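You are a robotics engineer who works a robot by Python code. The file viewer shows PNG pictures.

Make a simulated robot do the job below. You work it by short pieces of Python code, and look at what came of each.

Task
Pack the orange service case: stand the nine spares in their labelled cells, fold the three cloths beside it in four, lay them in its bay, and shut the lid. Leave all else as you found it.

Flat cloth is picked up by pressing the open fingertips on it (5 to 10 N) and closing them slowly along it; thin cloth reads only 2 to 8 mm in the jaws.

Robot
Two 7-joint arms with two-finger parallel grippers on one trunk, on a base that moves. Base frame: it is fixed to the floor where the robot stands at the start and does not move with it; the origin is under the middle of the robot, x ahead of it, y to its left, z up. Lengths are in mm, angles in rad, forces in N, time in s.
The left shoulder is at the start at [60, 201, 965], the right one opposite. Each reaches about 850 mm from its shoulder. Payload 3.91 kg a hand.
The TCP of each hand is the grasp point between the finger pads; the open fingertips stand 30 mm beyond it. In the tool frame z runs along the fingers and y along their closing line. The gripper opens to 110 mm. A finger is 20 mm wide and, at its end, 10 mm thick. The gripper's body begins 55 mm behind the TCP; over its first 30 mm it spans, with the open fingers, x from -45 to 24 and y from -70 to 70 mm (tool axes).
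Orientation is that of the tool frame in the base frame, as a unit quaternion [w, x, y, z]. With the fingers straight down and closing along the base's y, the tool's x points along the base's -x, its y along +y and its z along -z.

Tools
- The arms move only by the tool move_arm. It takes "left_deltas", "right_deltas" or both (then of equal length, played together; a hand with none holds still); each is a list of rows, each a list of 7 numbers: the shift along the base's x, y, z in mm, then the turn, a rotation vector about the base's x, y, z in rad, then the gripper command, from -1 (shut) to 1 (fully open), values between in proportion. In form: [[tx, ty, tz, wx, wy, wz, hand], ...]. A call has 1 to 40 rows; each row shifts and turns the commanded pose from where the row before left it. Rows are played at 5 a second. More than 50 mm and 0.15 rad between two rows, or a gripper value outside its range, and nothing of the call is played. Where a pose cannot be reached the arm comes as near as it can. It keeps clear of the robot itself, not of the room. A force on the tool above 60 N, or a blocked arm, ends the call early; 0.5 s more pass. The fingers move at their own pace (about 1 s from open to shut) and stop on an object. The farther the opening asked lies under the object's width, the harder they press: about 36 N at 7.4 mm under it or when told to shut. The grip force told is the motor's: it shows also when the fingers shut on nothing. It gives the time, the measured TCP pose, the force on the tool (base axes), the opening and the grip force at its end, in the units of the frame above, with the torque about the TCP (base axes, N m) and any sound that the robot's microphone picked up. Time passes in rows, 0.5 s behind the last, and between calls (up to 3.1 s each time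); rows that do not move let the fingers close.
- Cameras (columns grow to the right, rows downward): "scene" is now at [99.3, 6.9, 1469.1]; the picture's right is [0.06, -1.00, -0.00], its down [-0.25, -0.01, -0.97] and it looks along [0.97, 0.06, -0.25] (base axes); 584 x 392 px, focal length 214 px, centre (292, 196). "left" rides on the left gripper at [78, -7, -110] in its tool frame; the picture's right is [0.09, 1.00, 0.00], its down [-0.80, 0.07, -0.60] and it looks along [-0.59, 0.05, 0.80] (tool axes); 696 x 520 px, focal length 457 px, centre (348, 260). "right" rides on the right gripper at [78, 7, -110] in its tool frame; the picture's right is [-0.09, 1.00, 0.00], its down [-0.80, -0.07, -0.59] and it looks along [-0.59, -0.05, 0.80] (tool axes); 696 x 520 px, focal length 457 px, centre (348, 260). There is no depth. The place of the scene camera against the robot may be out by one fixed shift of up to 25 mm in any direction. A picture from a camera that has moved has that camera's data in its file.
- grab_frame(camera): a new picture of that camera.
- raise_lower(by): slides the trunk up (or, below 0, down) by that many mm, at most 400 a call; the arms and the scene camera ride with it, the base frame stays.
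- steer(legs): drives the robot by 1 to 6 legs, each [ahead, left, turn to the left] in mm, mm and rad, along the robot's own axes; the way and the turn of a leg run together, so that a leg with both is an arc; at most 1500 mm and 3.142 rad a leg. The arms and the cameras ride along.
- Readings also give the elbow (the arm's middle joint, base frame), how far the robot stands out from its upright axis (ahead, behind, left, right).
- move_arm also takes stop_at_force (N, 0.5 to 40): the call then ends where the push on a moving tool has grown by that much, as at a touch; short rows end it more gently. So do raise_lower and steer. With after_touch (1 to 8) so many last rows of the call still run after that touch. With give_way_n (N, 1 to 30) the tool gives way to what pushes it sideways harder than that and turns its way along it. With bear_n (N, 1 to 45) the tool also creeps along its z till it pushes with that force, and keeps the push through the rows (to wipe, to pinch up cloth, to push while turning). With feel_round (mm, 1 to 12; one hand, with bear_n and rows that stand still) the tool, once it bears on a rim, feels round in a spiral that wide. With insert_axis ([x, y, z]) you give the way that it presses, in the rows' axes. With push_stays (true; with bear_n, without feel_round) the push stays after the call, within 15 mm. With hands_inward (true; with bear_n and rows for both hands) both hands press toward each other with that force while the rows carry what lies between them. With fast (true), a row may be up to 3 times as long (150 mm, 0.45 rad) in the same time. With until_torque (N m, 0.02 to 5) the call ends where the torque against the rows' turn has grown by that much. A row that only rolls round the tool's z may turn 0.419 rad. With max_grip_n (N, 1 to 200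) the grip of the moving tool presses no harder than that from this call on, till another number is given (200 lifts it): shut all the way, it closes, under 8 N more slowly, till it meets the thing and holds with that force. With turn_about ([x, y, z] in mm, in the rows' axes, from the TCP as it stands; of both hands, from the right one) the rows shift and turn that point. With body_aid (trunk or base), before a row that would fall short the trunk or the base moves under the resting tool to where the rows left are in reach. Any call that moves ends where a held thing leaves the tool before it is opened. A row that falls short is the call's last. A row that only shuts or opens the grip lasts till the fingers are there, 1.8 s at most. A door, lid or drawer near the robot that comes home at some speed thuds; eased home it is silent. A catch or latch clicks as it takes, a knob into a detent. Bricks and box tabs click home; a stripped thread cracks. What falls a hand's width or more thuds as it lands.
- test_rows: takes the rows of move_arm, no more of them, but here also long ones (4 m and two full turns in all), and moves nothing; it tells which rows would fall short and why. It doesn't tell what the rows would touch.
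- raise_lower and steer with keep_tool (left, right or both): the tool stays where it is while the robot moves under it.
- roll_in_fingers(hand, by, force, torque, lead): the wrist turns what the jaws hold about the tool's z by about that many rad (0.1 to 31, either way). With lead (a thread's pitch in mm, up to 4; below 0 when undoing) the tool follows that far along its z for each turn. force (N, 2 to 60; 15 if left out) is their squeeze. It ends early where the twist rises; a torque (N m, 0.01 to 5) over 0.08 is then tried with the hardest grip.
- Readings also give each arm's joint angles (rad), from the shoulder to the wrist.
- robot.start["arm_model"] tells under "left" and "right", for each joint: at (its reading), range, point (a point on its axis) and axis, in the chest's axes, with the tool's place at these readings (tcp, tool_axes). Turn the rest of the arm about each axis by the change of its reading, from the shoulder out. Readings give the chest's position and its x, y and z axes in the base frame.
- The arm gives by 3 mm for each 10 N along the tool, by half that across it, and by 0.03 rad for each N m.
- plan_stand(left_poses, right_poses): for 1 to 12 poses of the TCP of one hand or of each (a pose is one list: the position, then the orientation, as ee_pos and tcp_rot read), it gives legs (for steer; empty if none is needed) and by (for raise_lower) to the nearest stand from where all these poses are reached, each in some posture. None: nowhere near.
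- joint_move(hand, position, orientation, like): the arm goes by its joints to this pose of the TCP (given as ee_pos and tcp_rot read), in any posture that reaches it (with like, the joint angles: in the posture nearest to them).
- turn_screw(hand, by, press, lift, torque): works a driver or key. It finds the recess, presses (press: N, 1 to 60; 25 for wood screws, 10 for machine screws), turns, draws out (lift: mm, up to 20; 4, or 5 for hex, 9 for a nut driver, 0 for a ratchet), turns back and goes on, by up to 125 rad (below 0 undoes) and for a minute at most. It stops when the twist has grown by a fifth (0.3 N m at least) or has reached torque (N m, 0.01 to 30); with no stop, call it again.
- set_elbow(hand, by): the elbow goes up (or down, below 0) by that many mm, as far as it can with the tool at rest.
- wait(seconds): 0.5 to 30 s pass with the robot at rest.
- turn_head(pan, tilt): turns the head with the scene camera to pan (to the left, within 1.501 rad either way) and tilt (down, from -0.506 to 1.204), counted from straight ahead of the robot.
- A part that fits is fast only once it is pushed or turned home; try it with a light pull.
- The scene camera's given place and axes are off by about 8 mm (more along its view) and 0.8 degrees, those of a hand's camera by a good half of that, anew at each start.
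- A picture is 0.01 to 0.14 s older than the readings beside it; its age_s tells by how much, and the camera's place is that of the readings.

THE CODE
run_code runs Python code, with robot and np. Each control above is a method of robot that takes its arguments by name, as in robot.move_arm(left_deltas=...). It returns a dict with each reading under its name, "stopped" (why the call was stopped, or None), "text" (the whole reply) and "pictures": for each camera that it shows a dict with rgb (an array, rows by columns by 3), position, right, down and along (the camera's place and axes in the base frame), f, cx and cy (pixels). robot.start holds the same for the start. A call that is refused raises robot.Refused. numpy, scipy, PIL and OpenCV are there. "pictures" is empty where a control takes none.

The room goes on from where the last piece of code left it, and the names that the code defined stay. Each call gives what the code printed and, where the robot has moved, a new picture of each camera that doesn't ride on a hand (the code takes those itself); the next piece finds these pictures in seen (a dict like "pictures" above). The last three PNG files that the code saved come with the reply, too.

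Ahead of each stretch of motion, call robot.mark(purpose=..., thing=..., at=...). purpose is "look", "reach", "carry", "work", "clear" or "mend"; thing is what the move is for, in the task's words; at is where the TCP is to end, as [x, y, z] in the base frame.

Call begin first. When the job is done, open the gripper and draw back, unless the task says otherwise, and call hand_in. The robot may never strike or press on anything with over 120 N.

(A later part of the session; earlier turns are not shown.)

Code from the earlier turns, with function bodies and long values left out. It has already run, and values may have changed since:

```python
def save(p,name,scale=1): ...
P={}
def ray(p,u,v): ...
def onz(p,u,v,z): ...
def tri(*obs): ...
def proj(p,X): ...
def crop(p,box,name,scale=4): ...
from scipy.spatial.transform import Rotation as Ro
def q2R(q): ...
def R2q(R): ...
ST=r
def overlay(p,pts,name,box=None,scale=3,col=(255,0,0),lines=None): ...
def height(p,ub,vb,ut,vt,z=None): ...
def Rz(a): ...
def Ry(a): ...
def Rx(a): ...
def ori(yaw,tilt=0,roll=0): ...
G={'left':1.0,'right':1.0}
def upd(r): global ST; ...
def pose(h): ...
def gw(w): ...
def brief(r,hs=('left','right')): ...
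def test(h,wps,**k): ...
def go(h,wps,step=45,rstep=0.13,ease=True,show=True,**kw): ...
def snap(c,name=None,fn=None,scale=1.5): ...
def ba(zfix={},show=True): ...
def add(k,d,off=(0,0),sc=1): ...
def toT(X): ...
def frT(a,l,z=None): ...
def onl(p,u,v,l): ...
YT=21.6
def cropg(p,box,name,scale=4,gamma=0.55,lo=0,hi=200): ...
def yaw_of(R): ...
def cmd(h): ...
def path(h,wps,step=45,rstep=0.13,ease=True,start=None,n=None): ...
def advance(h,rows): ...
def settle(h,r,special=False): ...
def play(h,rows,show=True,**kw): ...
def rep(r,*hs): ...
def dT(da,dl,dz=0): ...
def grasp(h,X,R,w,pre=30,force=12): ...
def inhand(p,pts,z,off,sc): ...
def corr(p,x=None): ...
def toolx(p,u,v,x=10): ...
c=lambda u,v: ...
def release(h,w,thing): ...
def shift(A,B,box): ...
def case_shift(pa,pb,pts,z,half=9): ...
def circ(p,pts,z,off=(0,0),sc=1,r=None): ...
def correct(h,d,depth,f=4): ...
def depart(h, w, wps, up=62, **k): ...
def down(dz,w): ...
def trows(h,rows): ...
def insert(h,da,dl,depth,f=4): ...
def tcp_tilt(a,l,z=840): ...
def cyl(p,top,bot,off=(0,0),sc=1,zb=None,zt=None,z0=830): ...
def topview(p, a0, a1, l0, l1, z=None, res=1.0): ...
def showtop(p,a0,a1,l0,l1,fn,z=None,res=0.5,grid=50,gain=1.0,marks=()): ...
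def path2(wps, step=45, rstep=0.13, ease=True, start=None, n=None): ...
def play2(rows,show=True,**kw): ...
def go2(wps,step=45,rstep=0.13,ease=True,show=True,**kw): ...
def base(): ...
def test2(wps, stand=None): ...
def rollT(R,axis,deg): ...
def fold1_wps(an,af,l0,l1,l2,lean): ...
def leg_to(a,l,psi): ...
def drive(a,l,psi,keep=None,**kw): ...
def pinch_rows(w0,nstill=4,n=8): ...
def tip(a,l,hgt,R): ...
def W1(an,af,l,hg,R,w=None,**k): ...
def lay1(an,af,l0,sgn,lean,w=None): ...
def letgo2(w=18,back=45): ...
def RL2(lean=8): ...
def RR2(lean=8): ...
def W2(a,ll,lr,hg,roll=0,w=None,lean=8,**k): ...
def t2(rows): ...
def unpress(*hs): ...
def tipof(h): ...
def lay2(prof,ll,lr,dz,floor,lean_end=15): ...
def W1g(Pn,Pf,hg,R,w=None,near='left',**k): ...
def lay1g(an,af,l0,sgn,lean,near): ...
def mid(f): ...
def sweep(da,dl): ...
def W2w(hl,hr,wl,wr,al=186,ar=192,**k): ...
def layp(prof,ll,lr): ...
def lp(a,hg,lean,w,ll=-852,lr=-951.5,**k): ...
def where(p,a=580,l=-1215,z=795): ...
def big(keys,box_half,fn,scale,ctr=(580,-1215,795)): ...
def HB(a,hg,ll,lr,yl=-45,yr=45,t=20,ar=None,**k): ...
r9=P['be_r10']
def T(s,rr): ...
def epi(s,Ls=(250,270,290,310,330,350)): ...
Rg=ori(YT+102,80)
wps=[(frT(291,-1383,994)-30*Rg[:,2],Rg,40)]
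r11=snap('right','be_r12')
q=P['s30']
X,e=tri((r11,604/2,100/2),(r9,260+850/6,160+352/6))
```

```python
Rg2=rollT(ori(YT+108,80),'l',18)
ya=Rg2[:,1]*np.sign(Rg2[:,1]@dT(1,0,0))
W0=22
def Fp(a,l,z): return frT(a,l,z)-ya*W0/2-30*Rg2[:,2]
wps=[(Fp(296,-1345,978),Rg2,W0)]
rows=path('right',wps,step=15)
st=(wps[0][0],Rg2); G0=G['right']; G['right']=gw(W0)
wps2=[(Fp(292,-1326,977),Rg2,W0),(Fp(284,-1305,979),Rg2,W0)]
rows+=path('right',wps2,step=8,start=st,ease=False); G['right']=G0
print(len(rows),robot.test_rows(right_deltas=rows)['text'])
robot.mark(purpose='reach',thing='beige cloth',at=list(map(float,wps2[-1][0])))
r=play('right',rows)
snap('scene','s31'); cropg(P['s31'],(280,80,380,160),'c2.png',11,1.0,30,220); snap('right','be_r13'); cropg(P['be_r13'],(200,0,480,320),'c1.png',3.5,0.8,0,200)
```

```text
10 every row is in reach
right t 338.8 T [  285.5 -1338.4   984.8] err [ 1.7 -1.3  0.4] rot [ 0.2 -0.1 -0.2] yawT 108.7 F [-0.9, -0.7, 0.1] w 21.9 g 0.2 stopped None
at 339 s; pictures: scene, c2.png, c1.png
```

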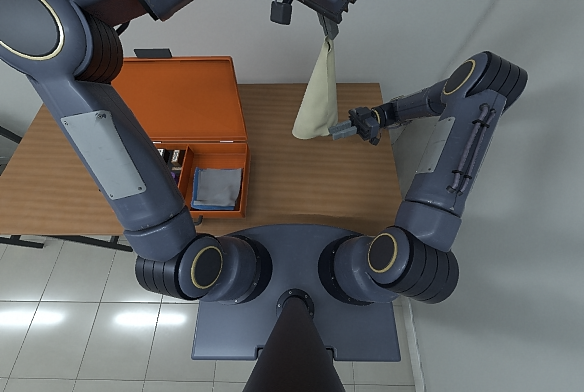

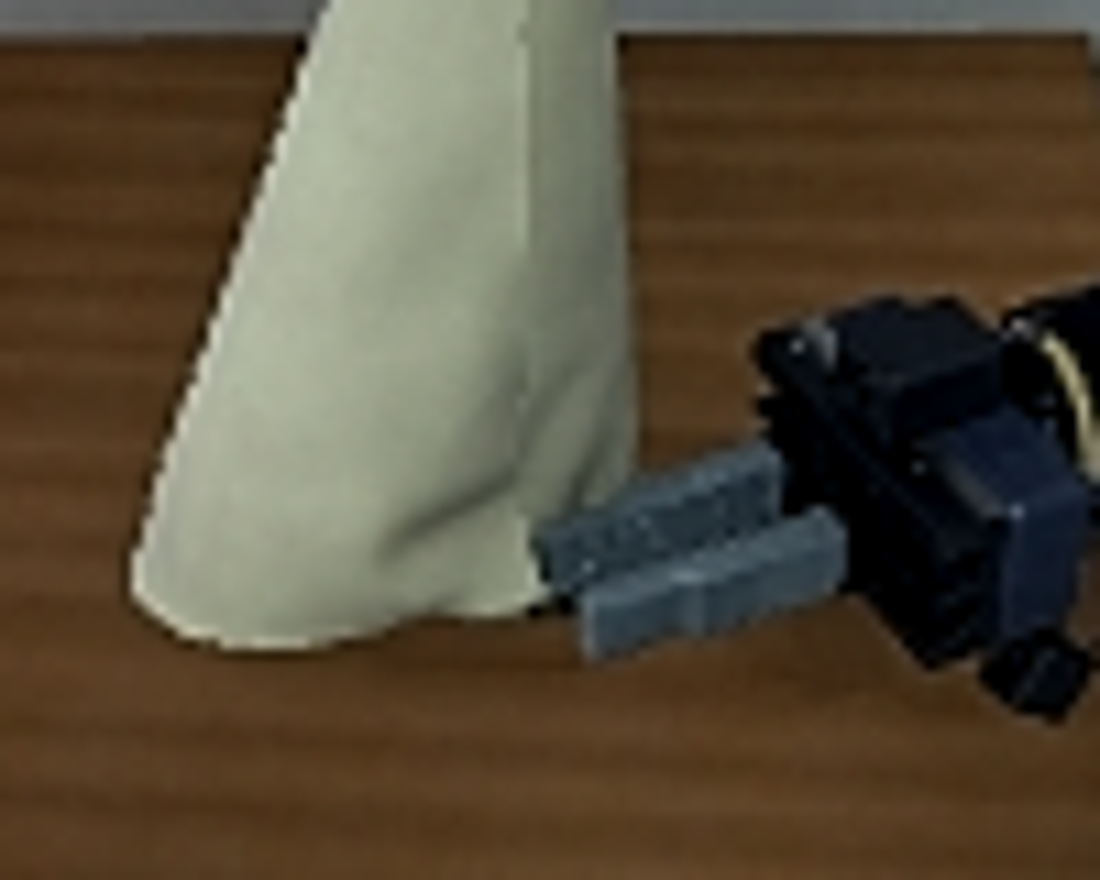

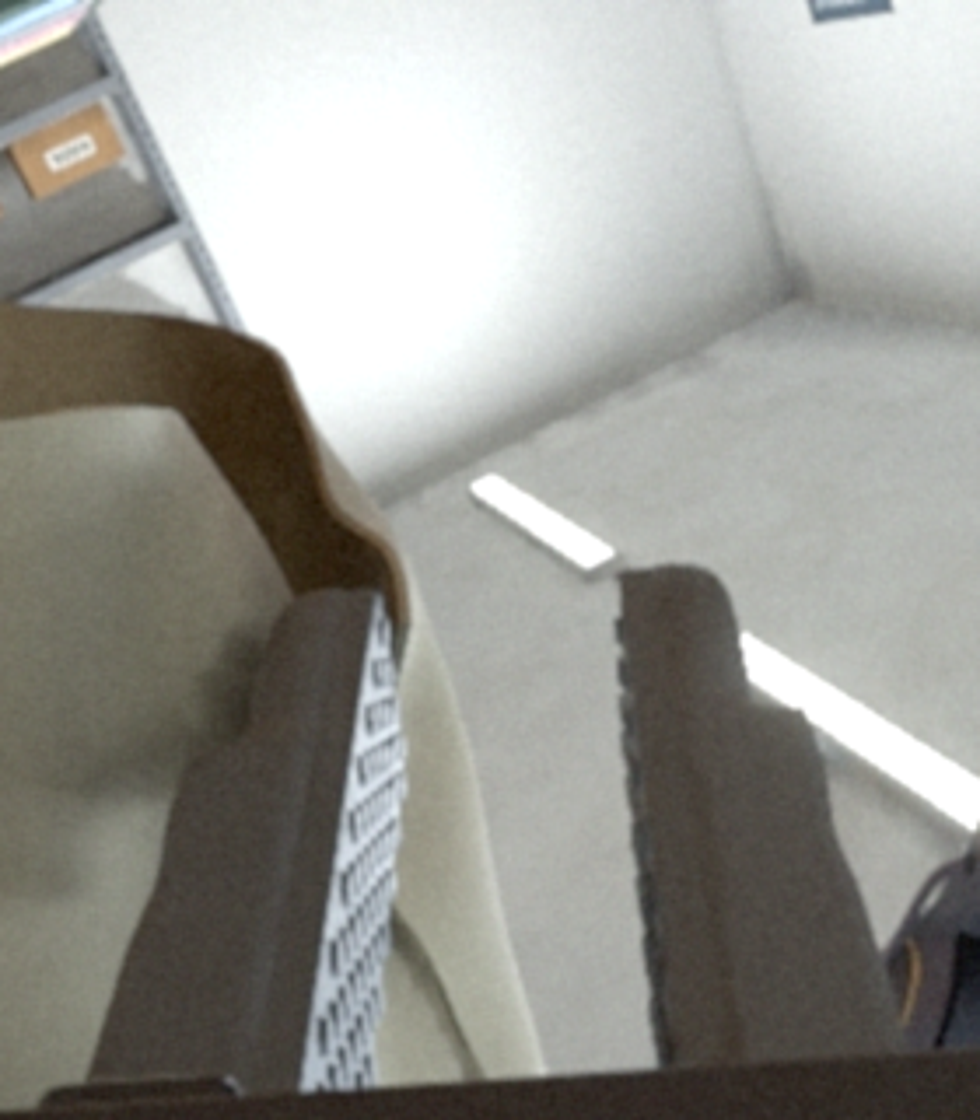

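```python
r13=snap('right','be_r14'); q=snap('scene','s32')
cropg(r13,(250,110,390,320),'c1.png',6,0.7,0,200); cropg(q,(310,115,350,145),'c2.png',28,1.0,30,220)
def intool(X,h='right'):
    p,R=pose(h); return (R.T@(X-p)).round(1)
X,e=tri((r13,200+408/3.5,635/3.5),(q,280+540/11,80+598/11)); print(toT(X),e,intool(X))
p,R=pose('right')
for nm,t in dict(inner_low=(10,-11,30),inner_top=(-10,-11,30),outer_low=(10,11,30),outer_top=(-10,11,30)).items():
    Y=p+R@np.array(t); print(nm,toT(Y),((np.array(proj(r13,Y)[:2])-[250,110])*6).round(),((np.array(proj(q,Y)[:2])-[310,115])*28).round())
```

```text
[  284.6 -1315.    972. ] [2.7, 2.7] [  8.6 -10.1  23.1]
inner_low [  282.7 -1308.5   970. ] [370. 396.] [472. 591.]
inner_top [  287.7 -1305.2   989. ] [415. 698.] [466. 447.]
outer_low [  262.8 -1315.2   976.4] [764. 364.] [550. 703.]
outer_top [  267.8 -1312.    995.4] [781. 671.] [546. 559.]
at 339 s; pictures: c1.png, c2.png
```

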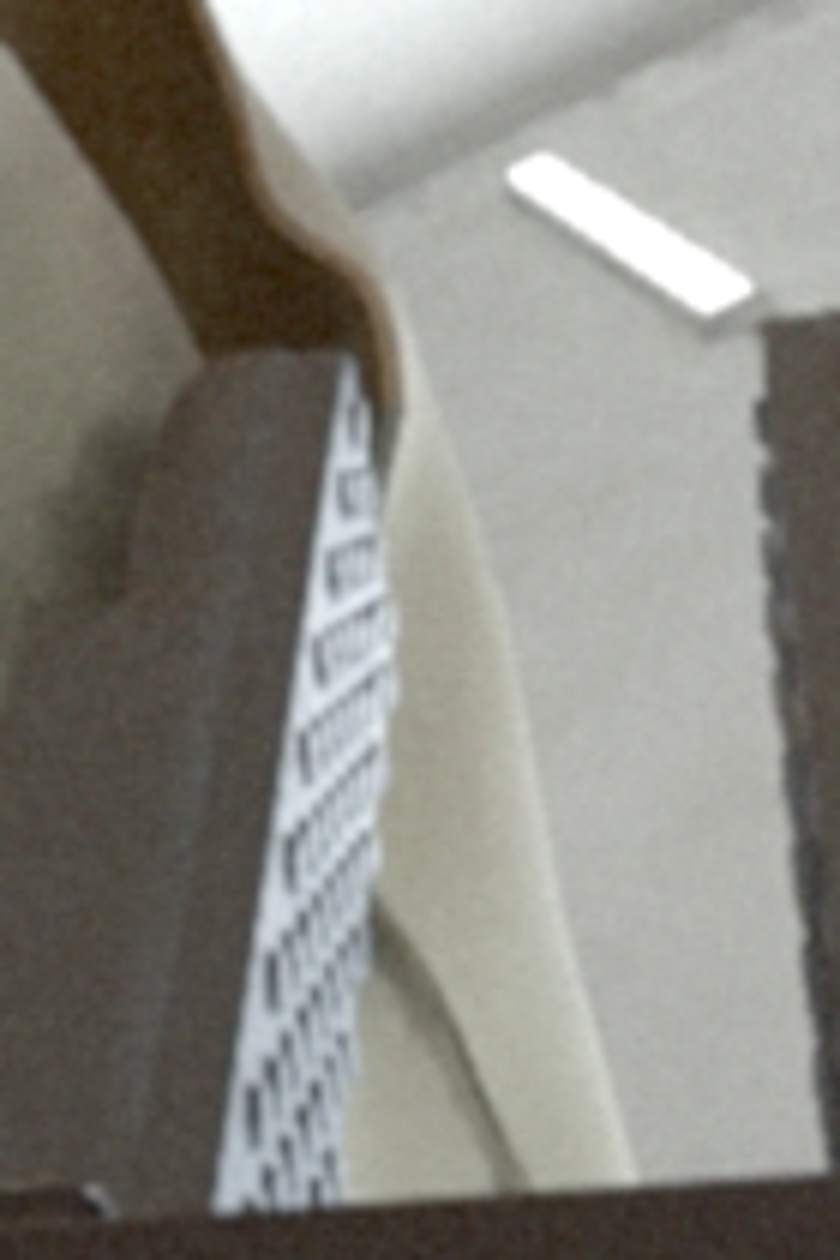

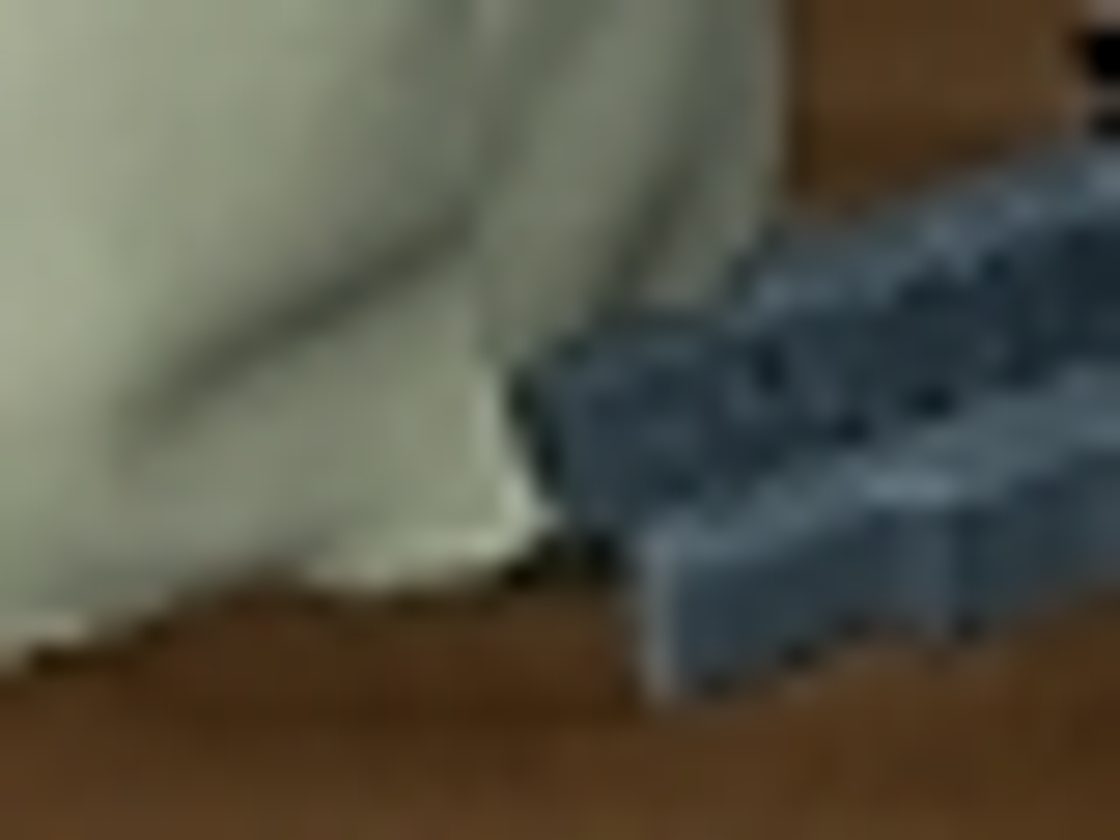

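```python
wps2=[(Fp(288,-1309,969),Rg2,W0),(Fp(287,-1299,968),Rg2,W0),(Fp(281,-1291,970),Rg2,W0)]
robot.mark(purpose='reach',thing='beige cloth',at=list(map(float,wps2[-1][0])))
r=go('right',wps2,step=8,ease=False)
r13=snap('right','be_r15'); q=snap('scene','s33')
cropg(r13,(230,80,410,320),'c1.png',5,0.7,0,200); cropg(q,(305,112,350,147),'c2.png',24,1.0,30,220)
```

```text
right t 340.1 T [  282.9 -1324.1   976.3] err [ 2.1 -0.9  0.9] rot [ 0.2 -0.1 -0.2] yawT 108.7 F [-0.8, -0.6, 0.1] w 21.9 g 0.1 stopped None
at 340 s; pictures: scene, c1.png, c2.png
```

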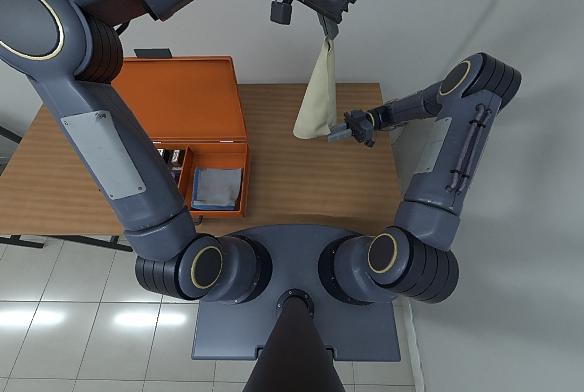

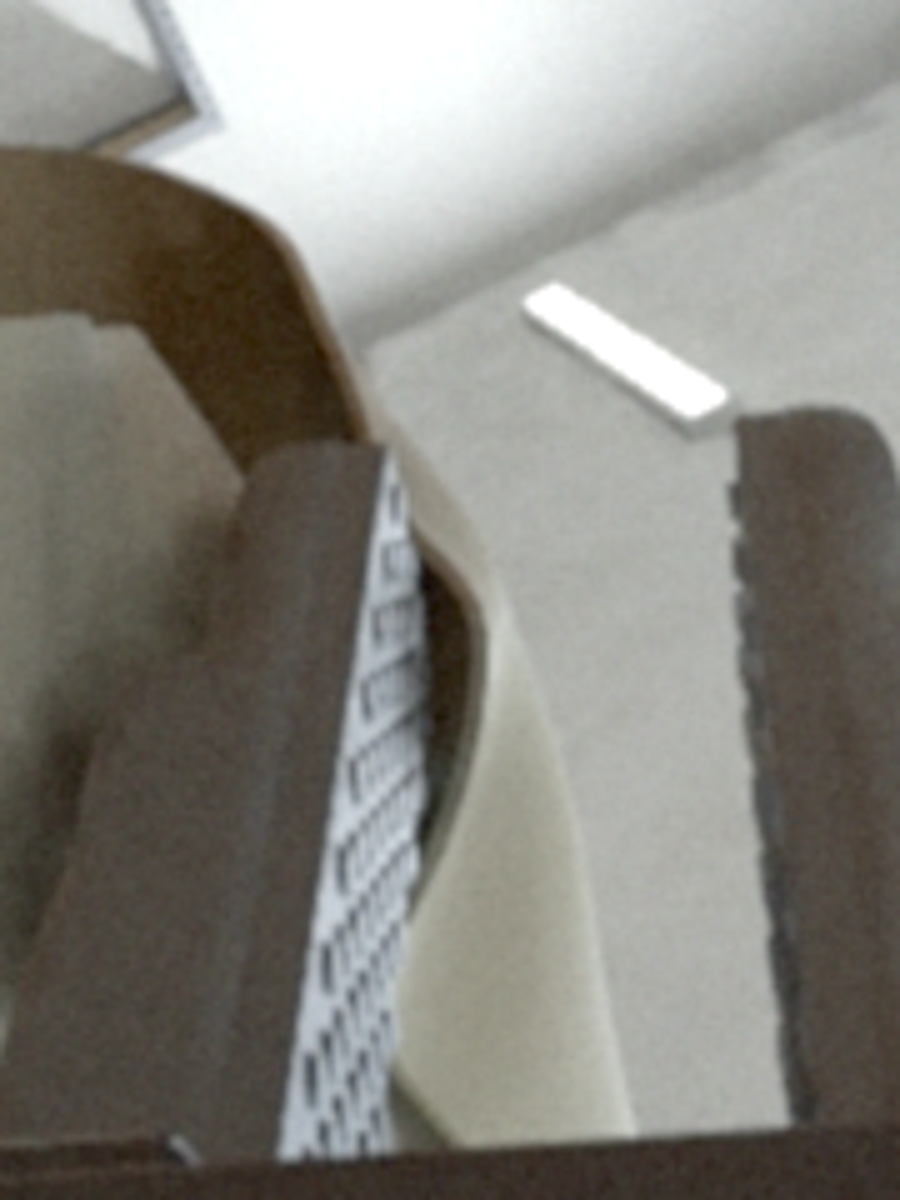

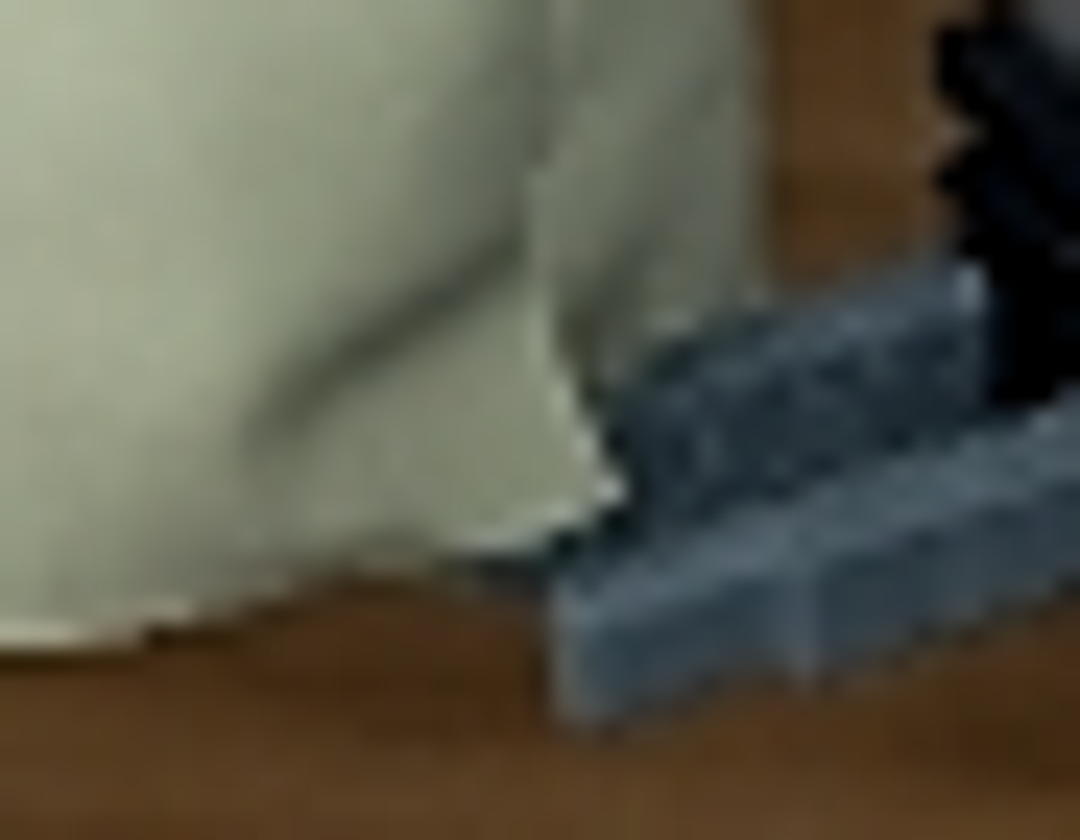

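```python
p0=cmd('right')[0]
wps2=[(p0+dT(1,3,6),Rg2,W0),(p0+dT(4,5,7),Rg2,10)]
robot.mark(purpose='reach',thing='beige cloth',at=list(map(float,wps2[-1][0])))
rows=path('right',wps2,step=4,ease=False)+[[0,0,0,0,0,0,-1]]
r=play('right',rows)
r13=snap('right','be_r16'); q=snap('scene','s34')
cropg(r13,(230,80,410,320),'c1.png',4,0.7,0,200); cropg(q,(305,112,350,147),'c2.png',20,1.0,30,220)
print(ST["left joints allow a turn about the tool's z of"],ST['left_joint angles'],ST['right_joint angles'])
```

```text
right t 341.6 T [  286.8 -1319.3   983. ] err [ 2.  -1.2  0.6] rot [ 0.2  0.1 -0.3] yawT 108.7 F [-0.8, -0.5, 0.1] w 1.9 g 36.4 stopped None
Traceback (most recent call last):
  File "code140", line 8, in <module>
    print(ST["left joints allow a turn about the tool's z of"],ST['left_joint angles'],ST['right_joint angles'])
          ~~^^^^^^^^^^^^^^^^^^^^^^^^^^^^^^^^^^^^^^^^^^^^^^^^^^
KeyError: "left joints allow a turn about the tool's z of"
at 342 s; pictures: scene, c1.png, c2.png
```

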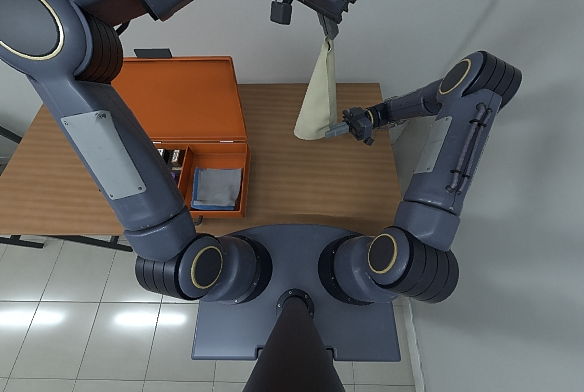

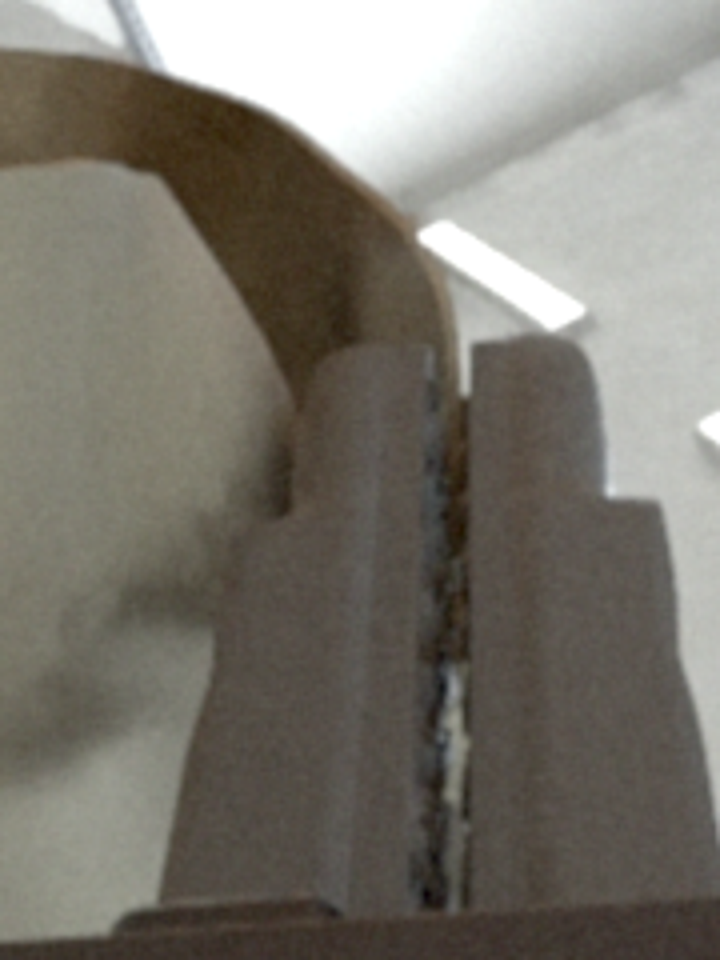

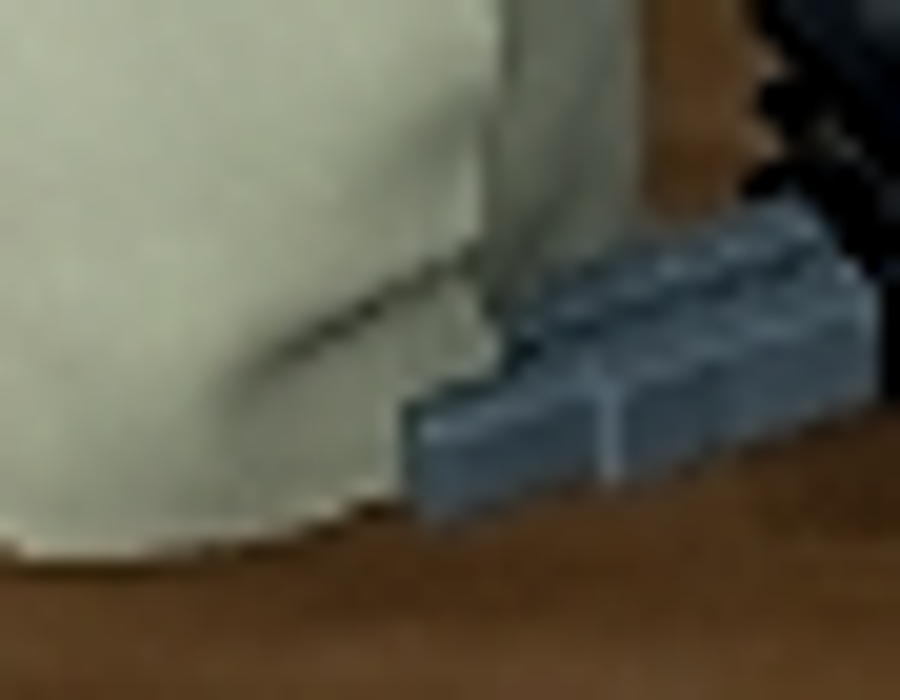

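```python
Lt,Rt=toT(tipof('left')),toT(tipof('right')); print(Lt,Rt,np.linalg.norm(Lt-Rt))
def slerp(A,B,f): return Ro.from_rotvec(f*Ro.from_matrix(B@A.T).as_rotvec()).as_matrix()@A
RLs,RRs=cmd('left')[1],cmd('right')[1]
RLe=rollT(ori(YT-120,6),'l',-18); RRe=rollT(ori(YT+90,14),'l',-15)
Le=np.array([110,-1187,1135.]); d0=(Rt-Lt)/np.linalg.norm(Rt-Lt); d1=np.array([0,-1,0.])
wp=[]
for f,dist in [(0.15,262),(0.35,256),(0.6,255),(0.8,260),(1,266)]:
    L_=Lt+(Le-Lt)*np.array([f,f,f**1.6]); om=np.arccos(d0@d1); d=(np.sin((1-f)*om)*d0+np.sin(f*om)*d1)/np.sin(om)
    R_=L_+dist*d; A_,B_=slerp(RLs,RLe,f),slerp(RRs,RRe,f)
    wp.append(dict(left=(frT(*L_)-30*A_[:,2],A_),right=(frT(*R_)-30*B_[:,2],B_))); print(L_.round(),R_.round())
rows=path2(wp,28); print(t2(rows),len(rows['left']))
```

```text
[  330.  -1275.   1243.5] [  275.1 -1289.4   980.2] 269.3478420184576
[  297. -1262.  1238.] [  246. -1334.   992.]
[  253. -1244.  1223.] [  209. -1385.  1014.]
[  198. -1222.  1196.] [  168. -1432.  1053.]
[  154. -1205.  1168.] [  138. -1453.  1092.]
[  110. -1187.  1135.] [  110. -1453.  1135.]
every row is in reach 13
at 342 s; pictures: scene
```

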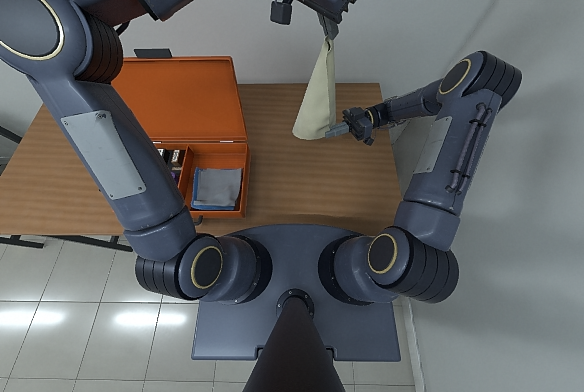

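```python
robot.mark(purpose='work',thing='beige cloth',at=list(map(float,wp[-1]['right'][0])))
r=play2(rows)
snap('scene','s35','s35.png',2); snap('right','be_r17','gr.png',1.3); snap('left','be_l17','gl.png',1.3)
```

```text
left t 345.6 T [  101.6 -1185.6  1163.5] err [-0.2 -1.5 -0.4] rot [ 0.   0.  -0.3] yawT -121.5 F [0.7, -2.0, -0.1] w 1.9 g 35.3 stopped None
right t 345.6 T [  103.4 -1462.6  1164. ] err [ 1.7 -1.8  0.9] rot [ 0.1 -0.2  0.1] yawT 90.1 F [-0.5, 1.7, -0.1] w 1.9 g 35.6 stopped None
at 346 s; pictures: scene, s35.png, gr.png, gl.png
```

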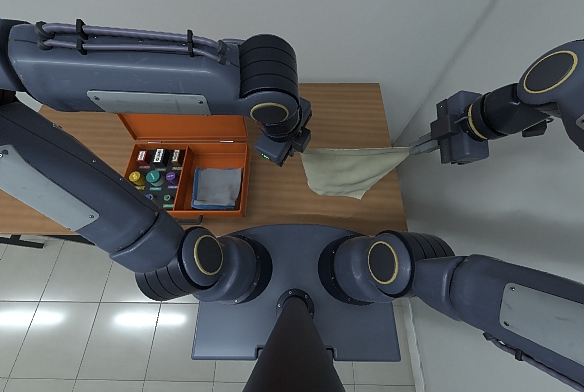

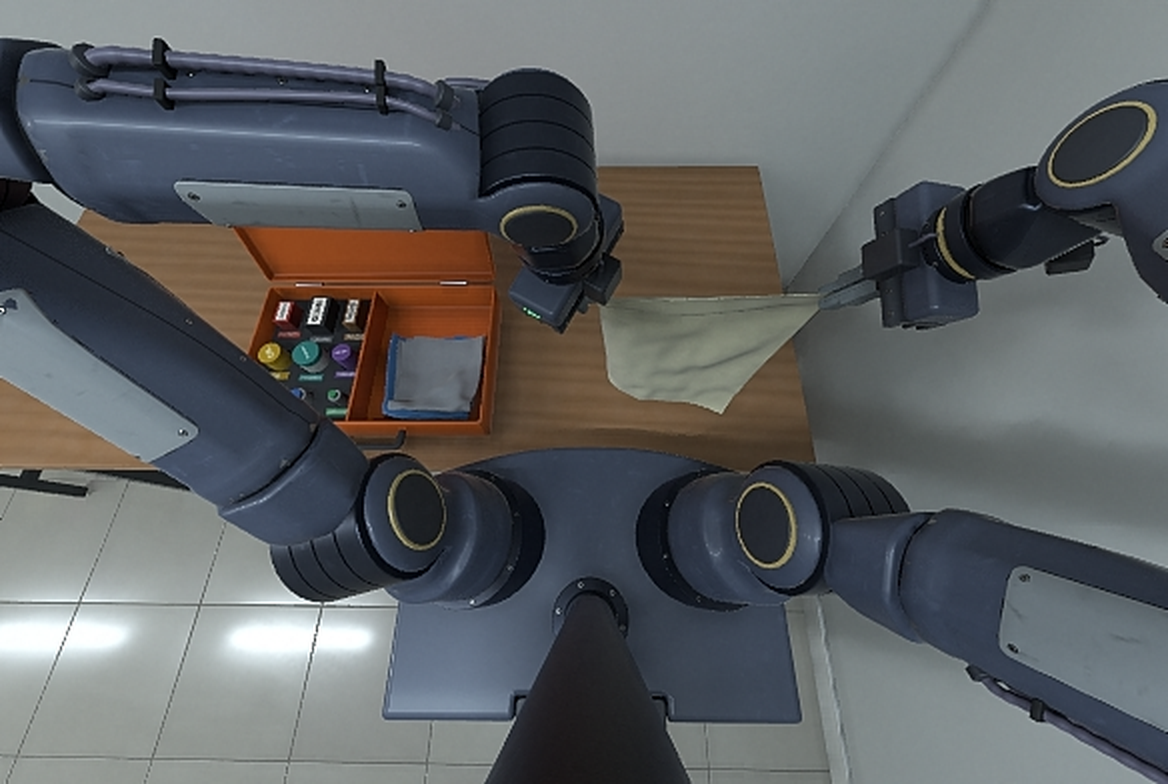

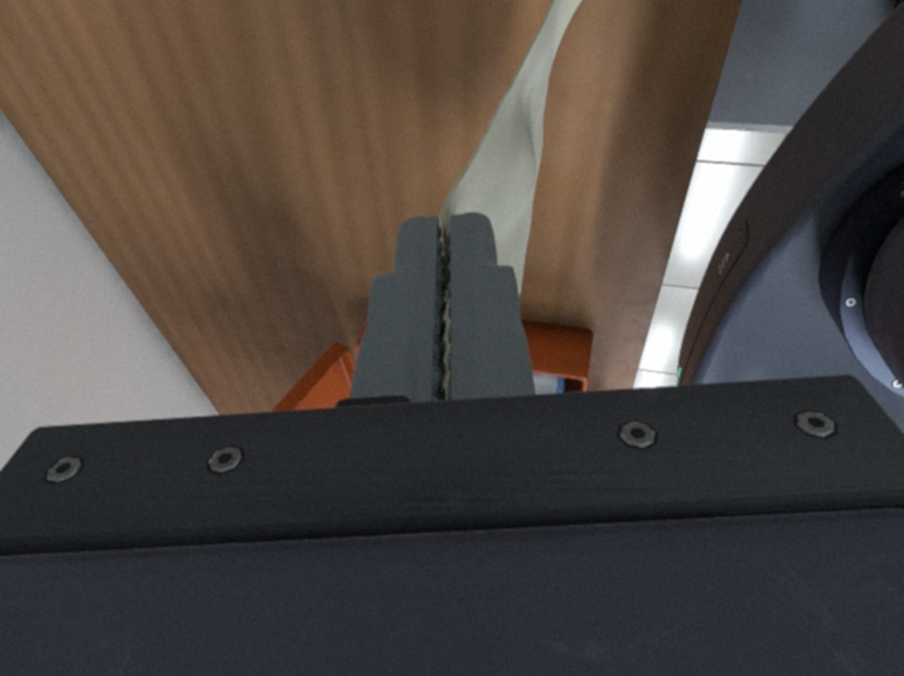

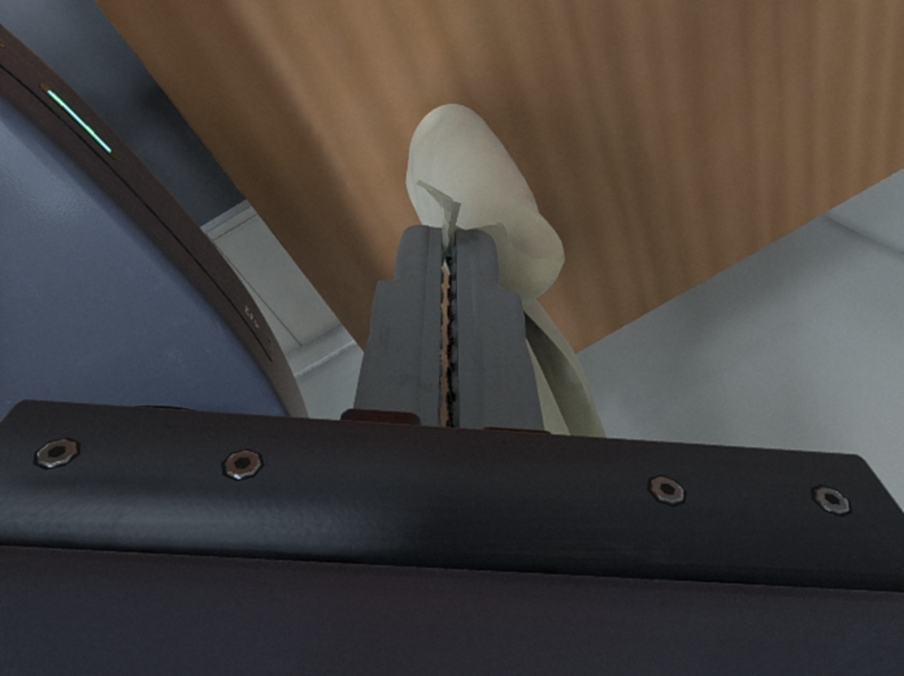

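```python
q=snap('scene','s36'); cropg(q,(280,130,425,215),'c2.png',9,1.0,30,220)
l17=snap('left','be_l18'); cropg(l17,(270,40,500,340),'c1.png',3.6,1.0,30,220); snap('right','be_r18','gr.png',1.3)
for nm,(u,v) in dict(C=(722/2,413/2),Bl=(612/2,382/2),Bm=(640/2,400/2)).items():
    o,d=ray(q,u,v); print(nm,[toT(o+d*(z-o[2])/d[2]).round(0) for z in (820,850,880)])
```

```text
C [array([   94., -1441.,   820.]), array([   84., -1431.,   850.]), array([   74., -1421.,   880.])]
Bl [array([  153., -1248.,   820.]), array([  140., -1246.,   850.]), array([  128., -1244.,   880.])]
Bm [array([  118., -1297.,   820.]), array([  107., -1293.,   850.]), array([   96., -1289.,   880.])]
at 349 s; pictures: c2.png, c1.png, gr.png
```

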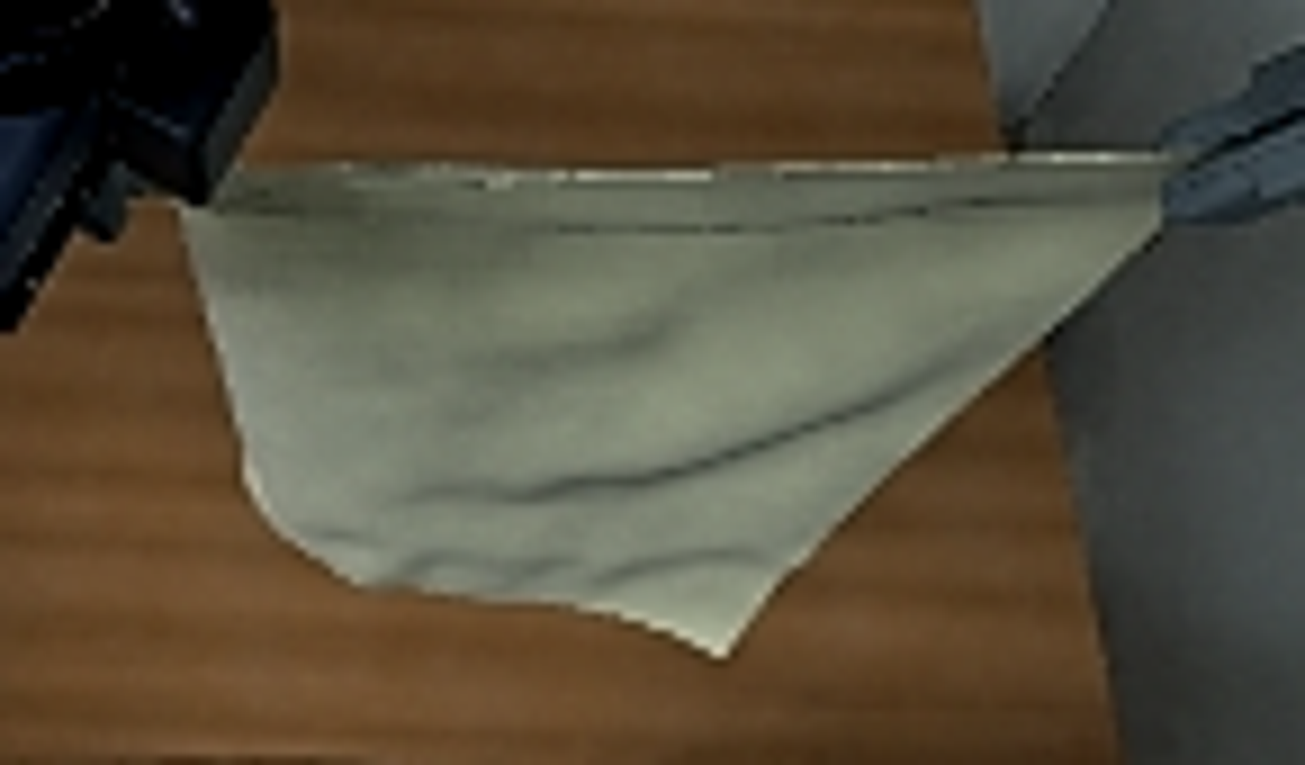

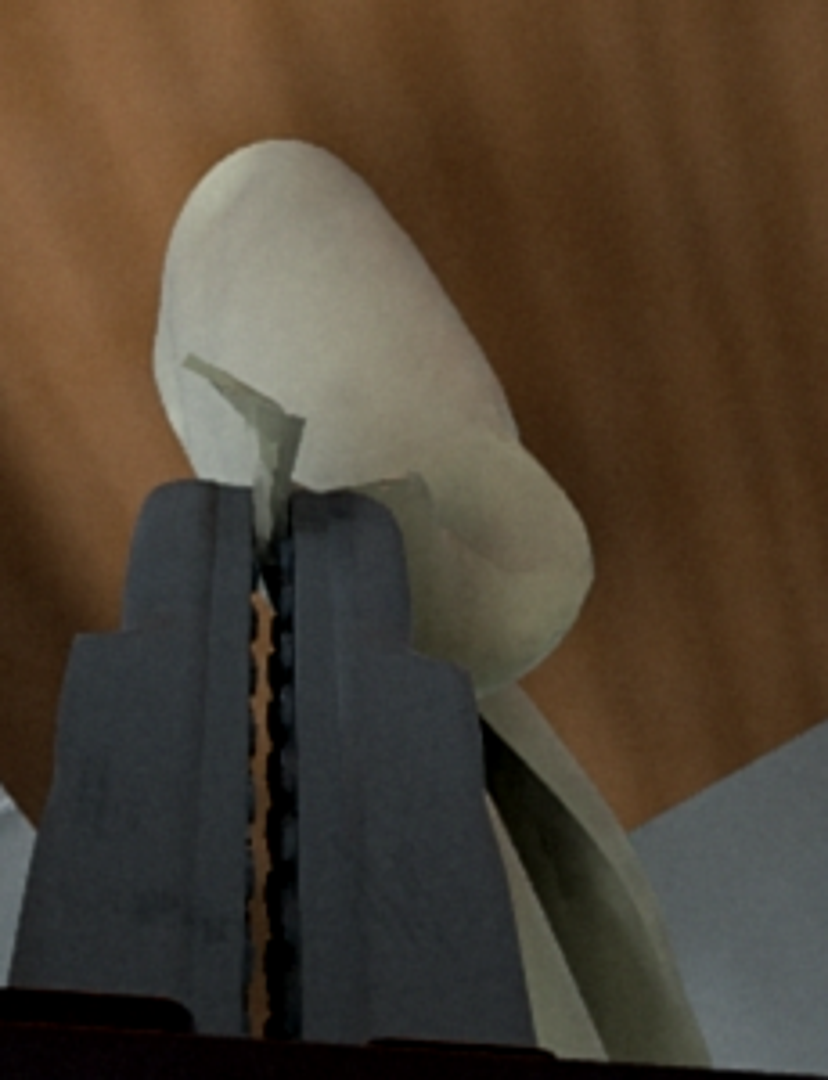

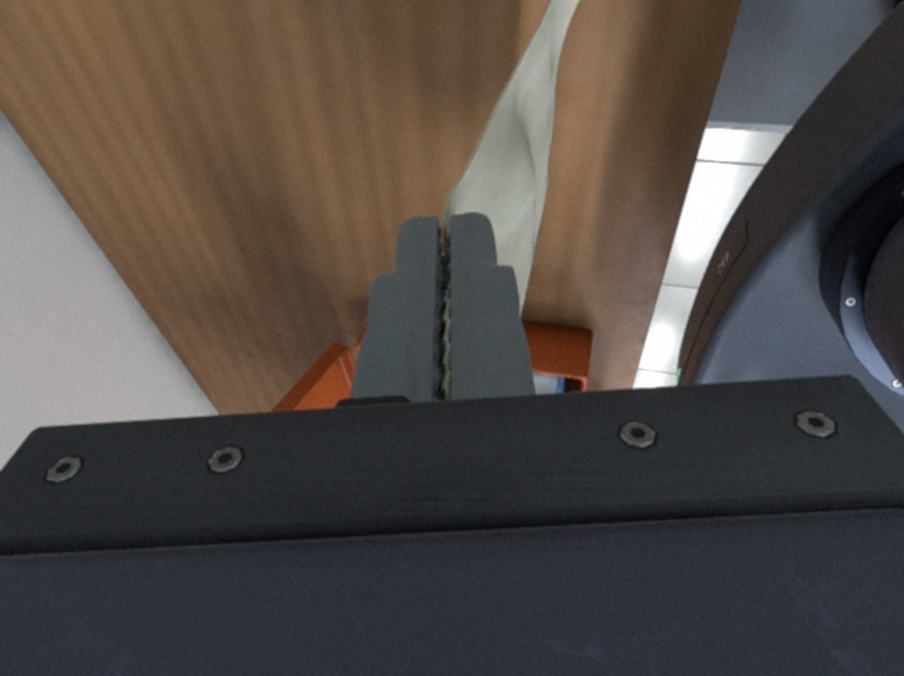

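```python
def HB2(L_,R_,A_,B_,**k): return dict(left=(frT(*L_)-30*A_[:,2],A_),right=(frT(*R_)-30*B_[:,2],B_),**k)
RRf=rollT(ori(YT+90,14),'l',-18)
wp=[HB2((230,-1192,1125),(230,-1428,1212),rollT(ori(YT-70,0),'l',-20),rollT(ori(YT+90,8),'l',-22)),
    HB2((350,-1192,1125),(350,-1426,1215),rollT(ori(YT-25,0),'l',-20),rollT(ori(YT+90,8),'l',-22)),
    HB2((440,-1187,1130),(440,-1440,1140),rollT(ori(YT+5,0),'l',-20),RRf)]
rows=path2(wp,36,rstep=0.145); print(t2(rows),len(rows['left']))
```

```text
every row is in reach 17
at 349 s; pictures: scene
```

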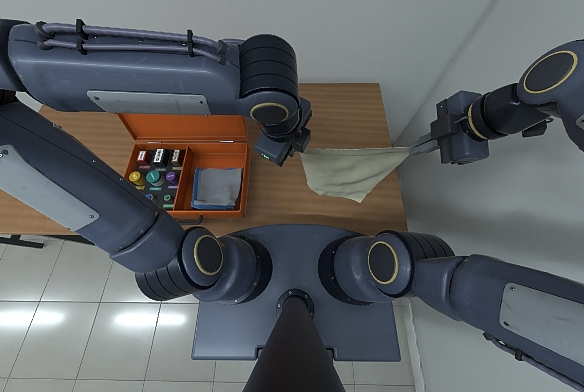

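```python
robot.mark(purpose='work',thing='beige cloth',at=list(map(float,wp[-1]['right'][0])))
r=play2(rows)
for i in range(4): q=snap('scene','s37')
cropg(q,(240,30,440,160),'c2.png',7,1.0,30,220); snap('right','be_r19','gr.png',1.3); snap('left','be_l19','gl.png',1.3)
```

```text
left t 352.5 T [  428.9 -1188.1  1157.7] err [-0.3 -1.4 -0.5] rot [ 0.2  0.3 -0. ] yawT 4.7 F [-0.2, 0.6, 0.0] w 1.9 g 36.1 stopped None
right t 352.5 T [  431.9 -1449.7  1168. ] err [ 1.7 -1.9  0.3] rot [ 0.3 -0.2  0.3] yawT 90.2 F [0.2, -0.1, -0.1] w 1.9 g 36.2 stopped None
at 353 s; pictures: scene, c2.png, gr.png, gl.png
```

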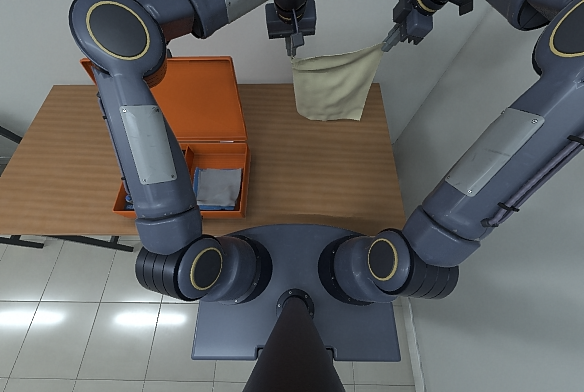

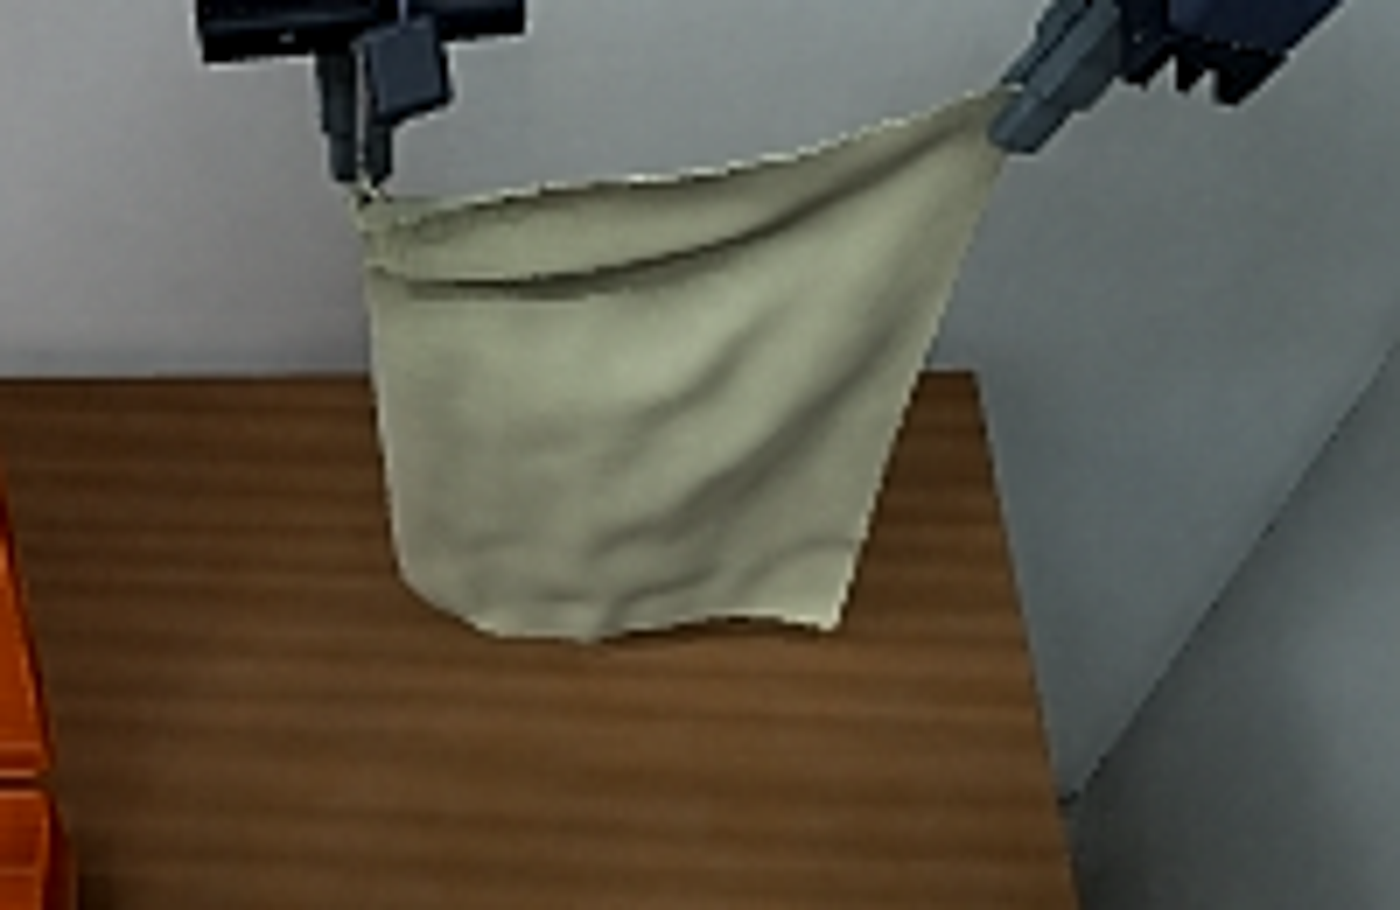

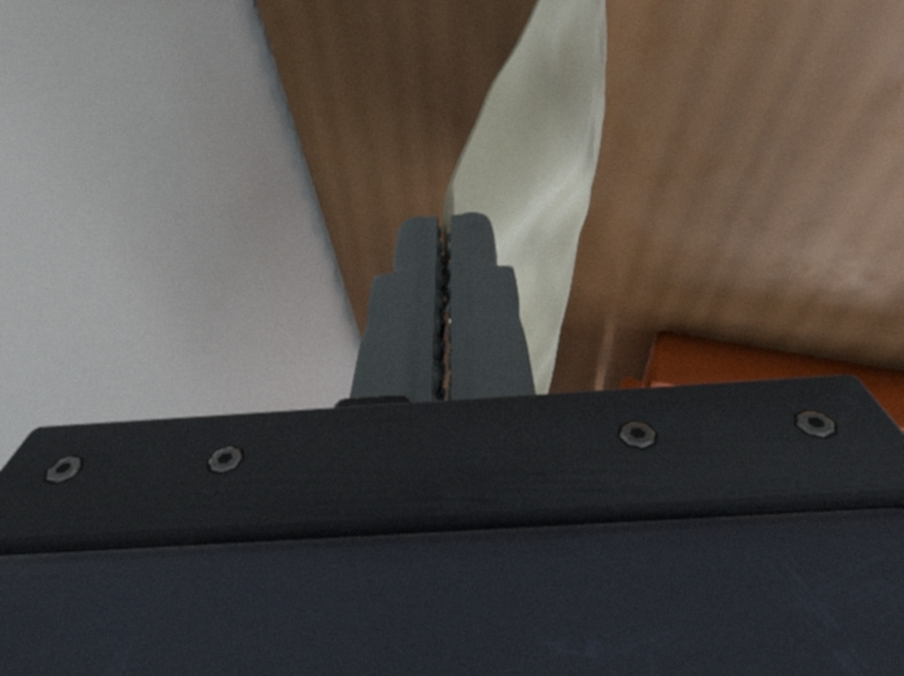

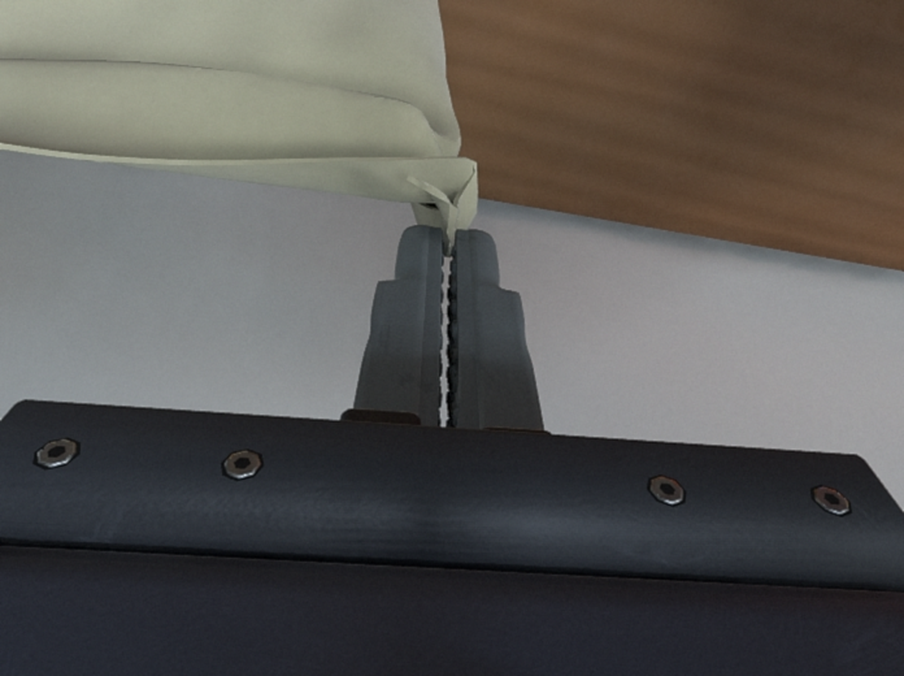

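```python
def LB(a,hg,lean,w=None,sp=259,**k):
    A_,B_=rollT(ori(YT+5,0),'l',-lean),rollT(ori(YT+90,10),'l',-lean)
    return dict(left=(tip(a,-1187,hg,A_),A_,w),right=(tip(a,-1187-sp,hg+4,B_),B_,w),**k)
wp=[LB(488,322,22),LB(482,288,22),LB(432,238,20),LB(330,152,14),LB(230,86,8),LB(165,48,5)]
rows=path2(wp,30); print(t2(rows),len(rows['left']))
robot.mark(purpose='work',thing='beige cloth',at=list(map(float,wp[-1]['right'][0])))
r=play2(rows)
q=snap('scene','s38')
cropg(q,(240,90,420,230),'c2.png',7,1.0,30,220); snap('right','be_r20','gr.png',1.3); snap('left','be_l20','gl.png',1.3)
```

```text
every row is in reach 18
left t 360.6 T [  161.1 -1188.2   858.7] err [-0.7 -1.6 -0.7] rot [-0.1  0.2 -0.2] yawT 4.8 F [-0.3, -0.4, -0.3] w 1.9 g 36.5 stopped None
right t 360.6 T [  163.  -1453.2   863.6] err [ 1.3 -1.6  0.7] rot [0.2 0.2 0. ] yawT 90.0 F [0.3, -0.3, 0.2] w 1.9 g 35.9 stopped None
at 361 s; pictures: scene, c2.png, gr.png, gl.png
```

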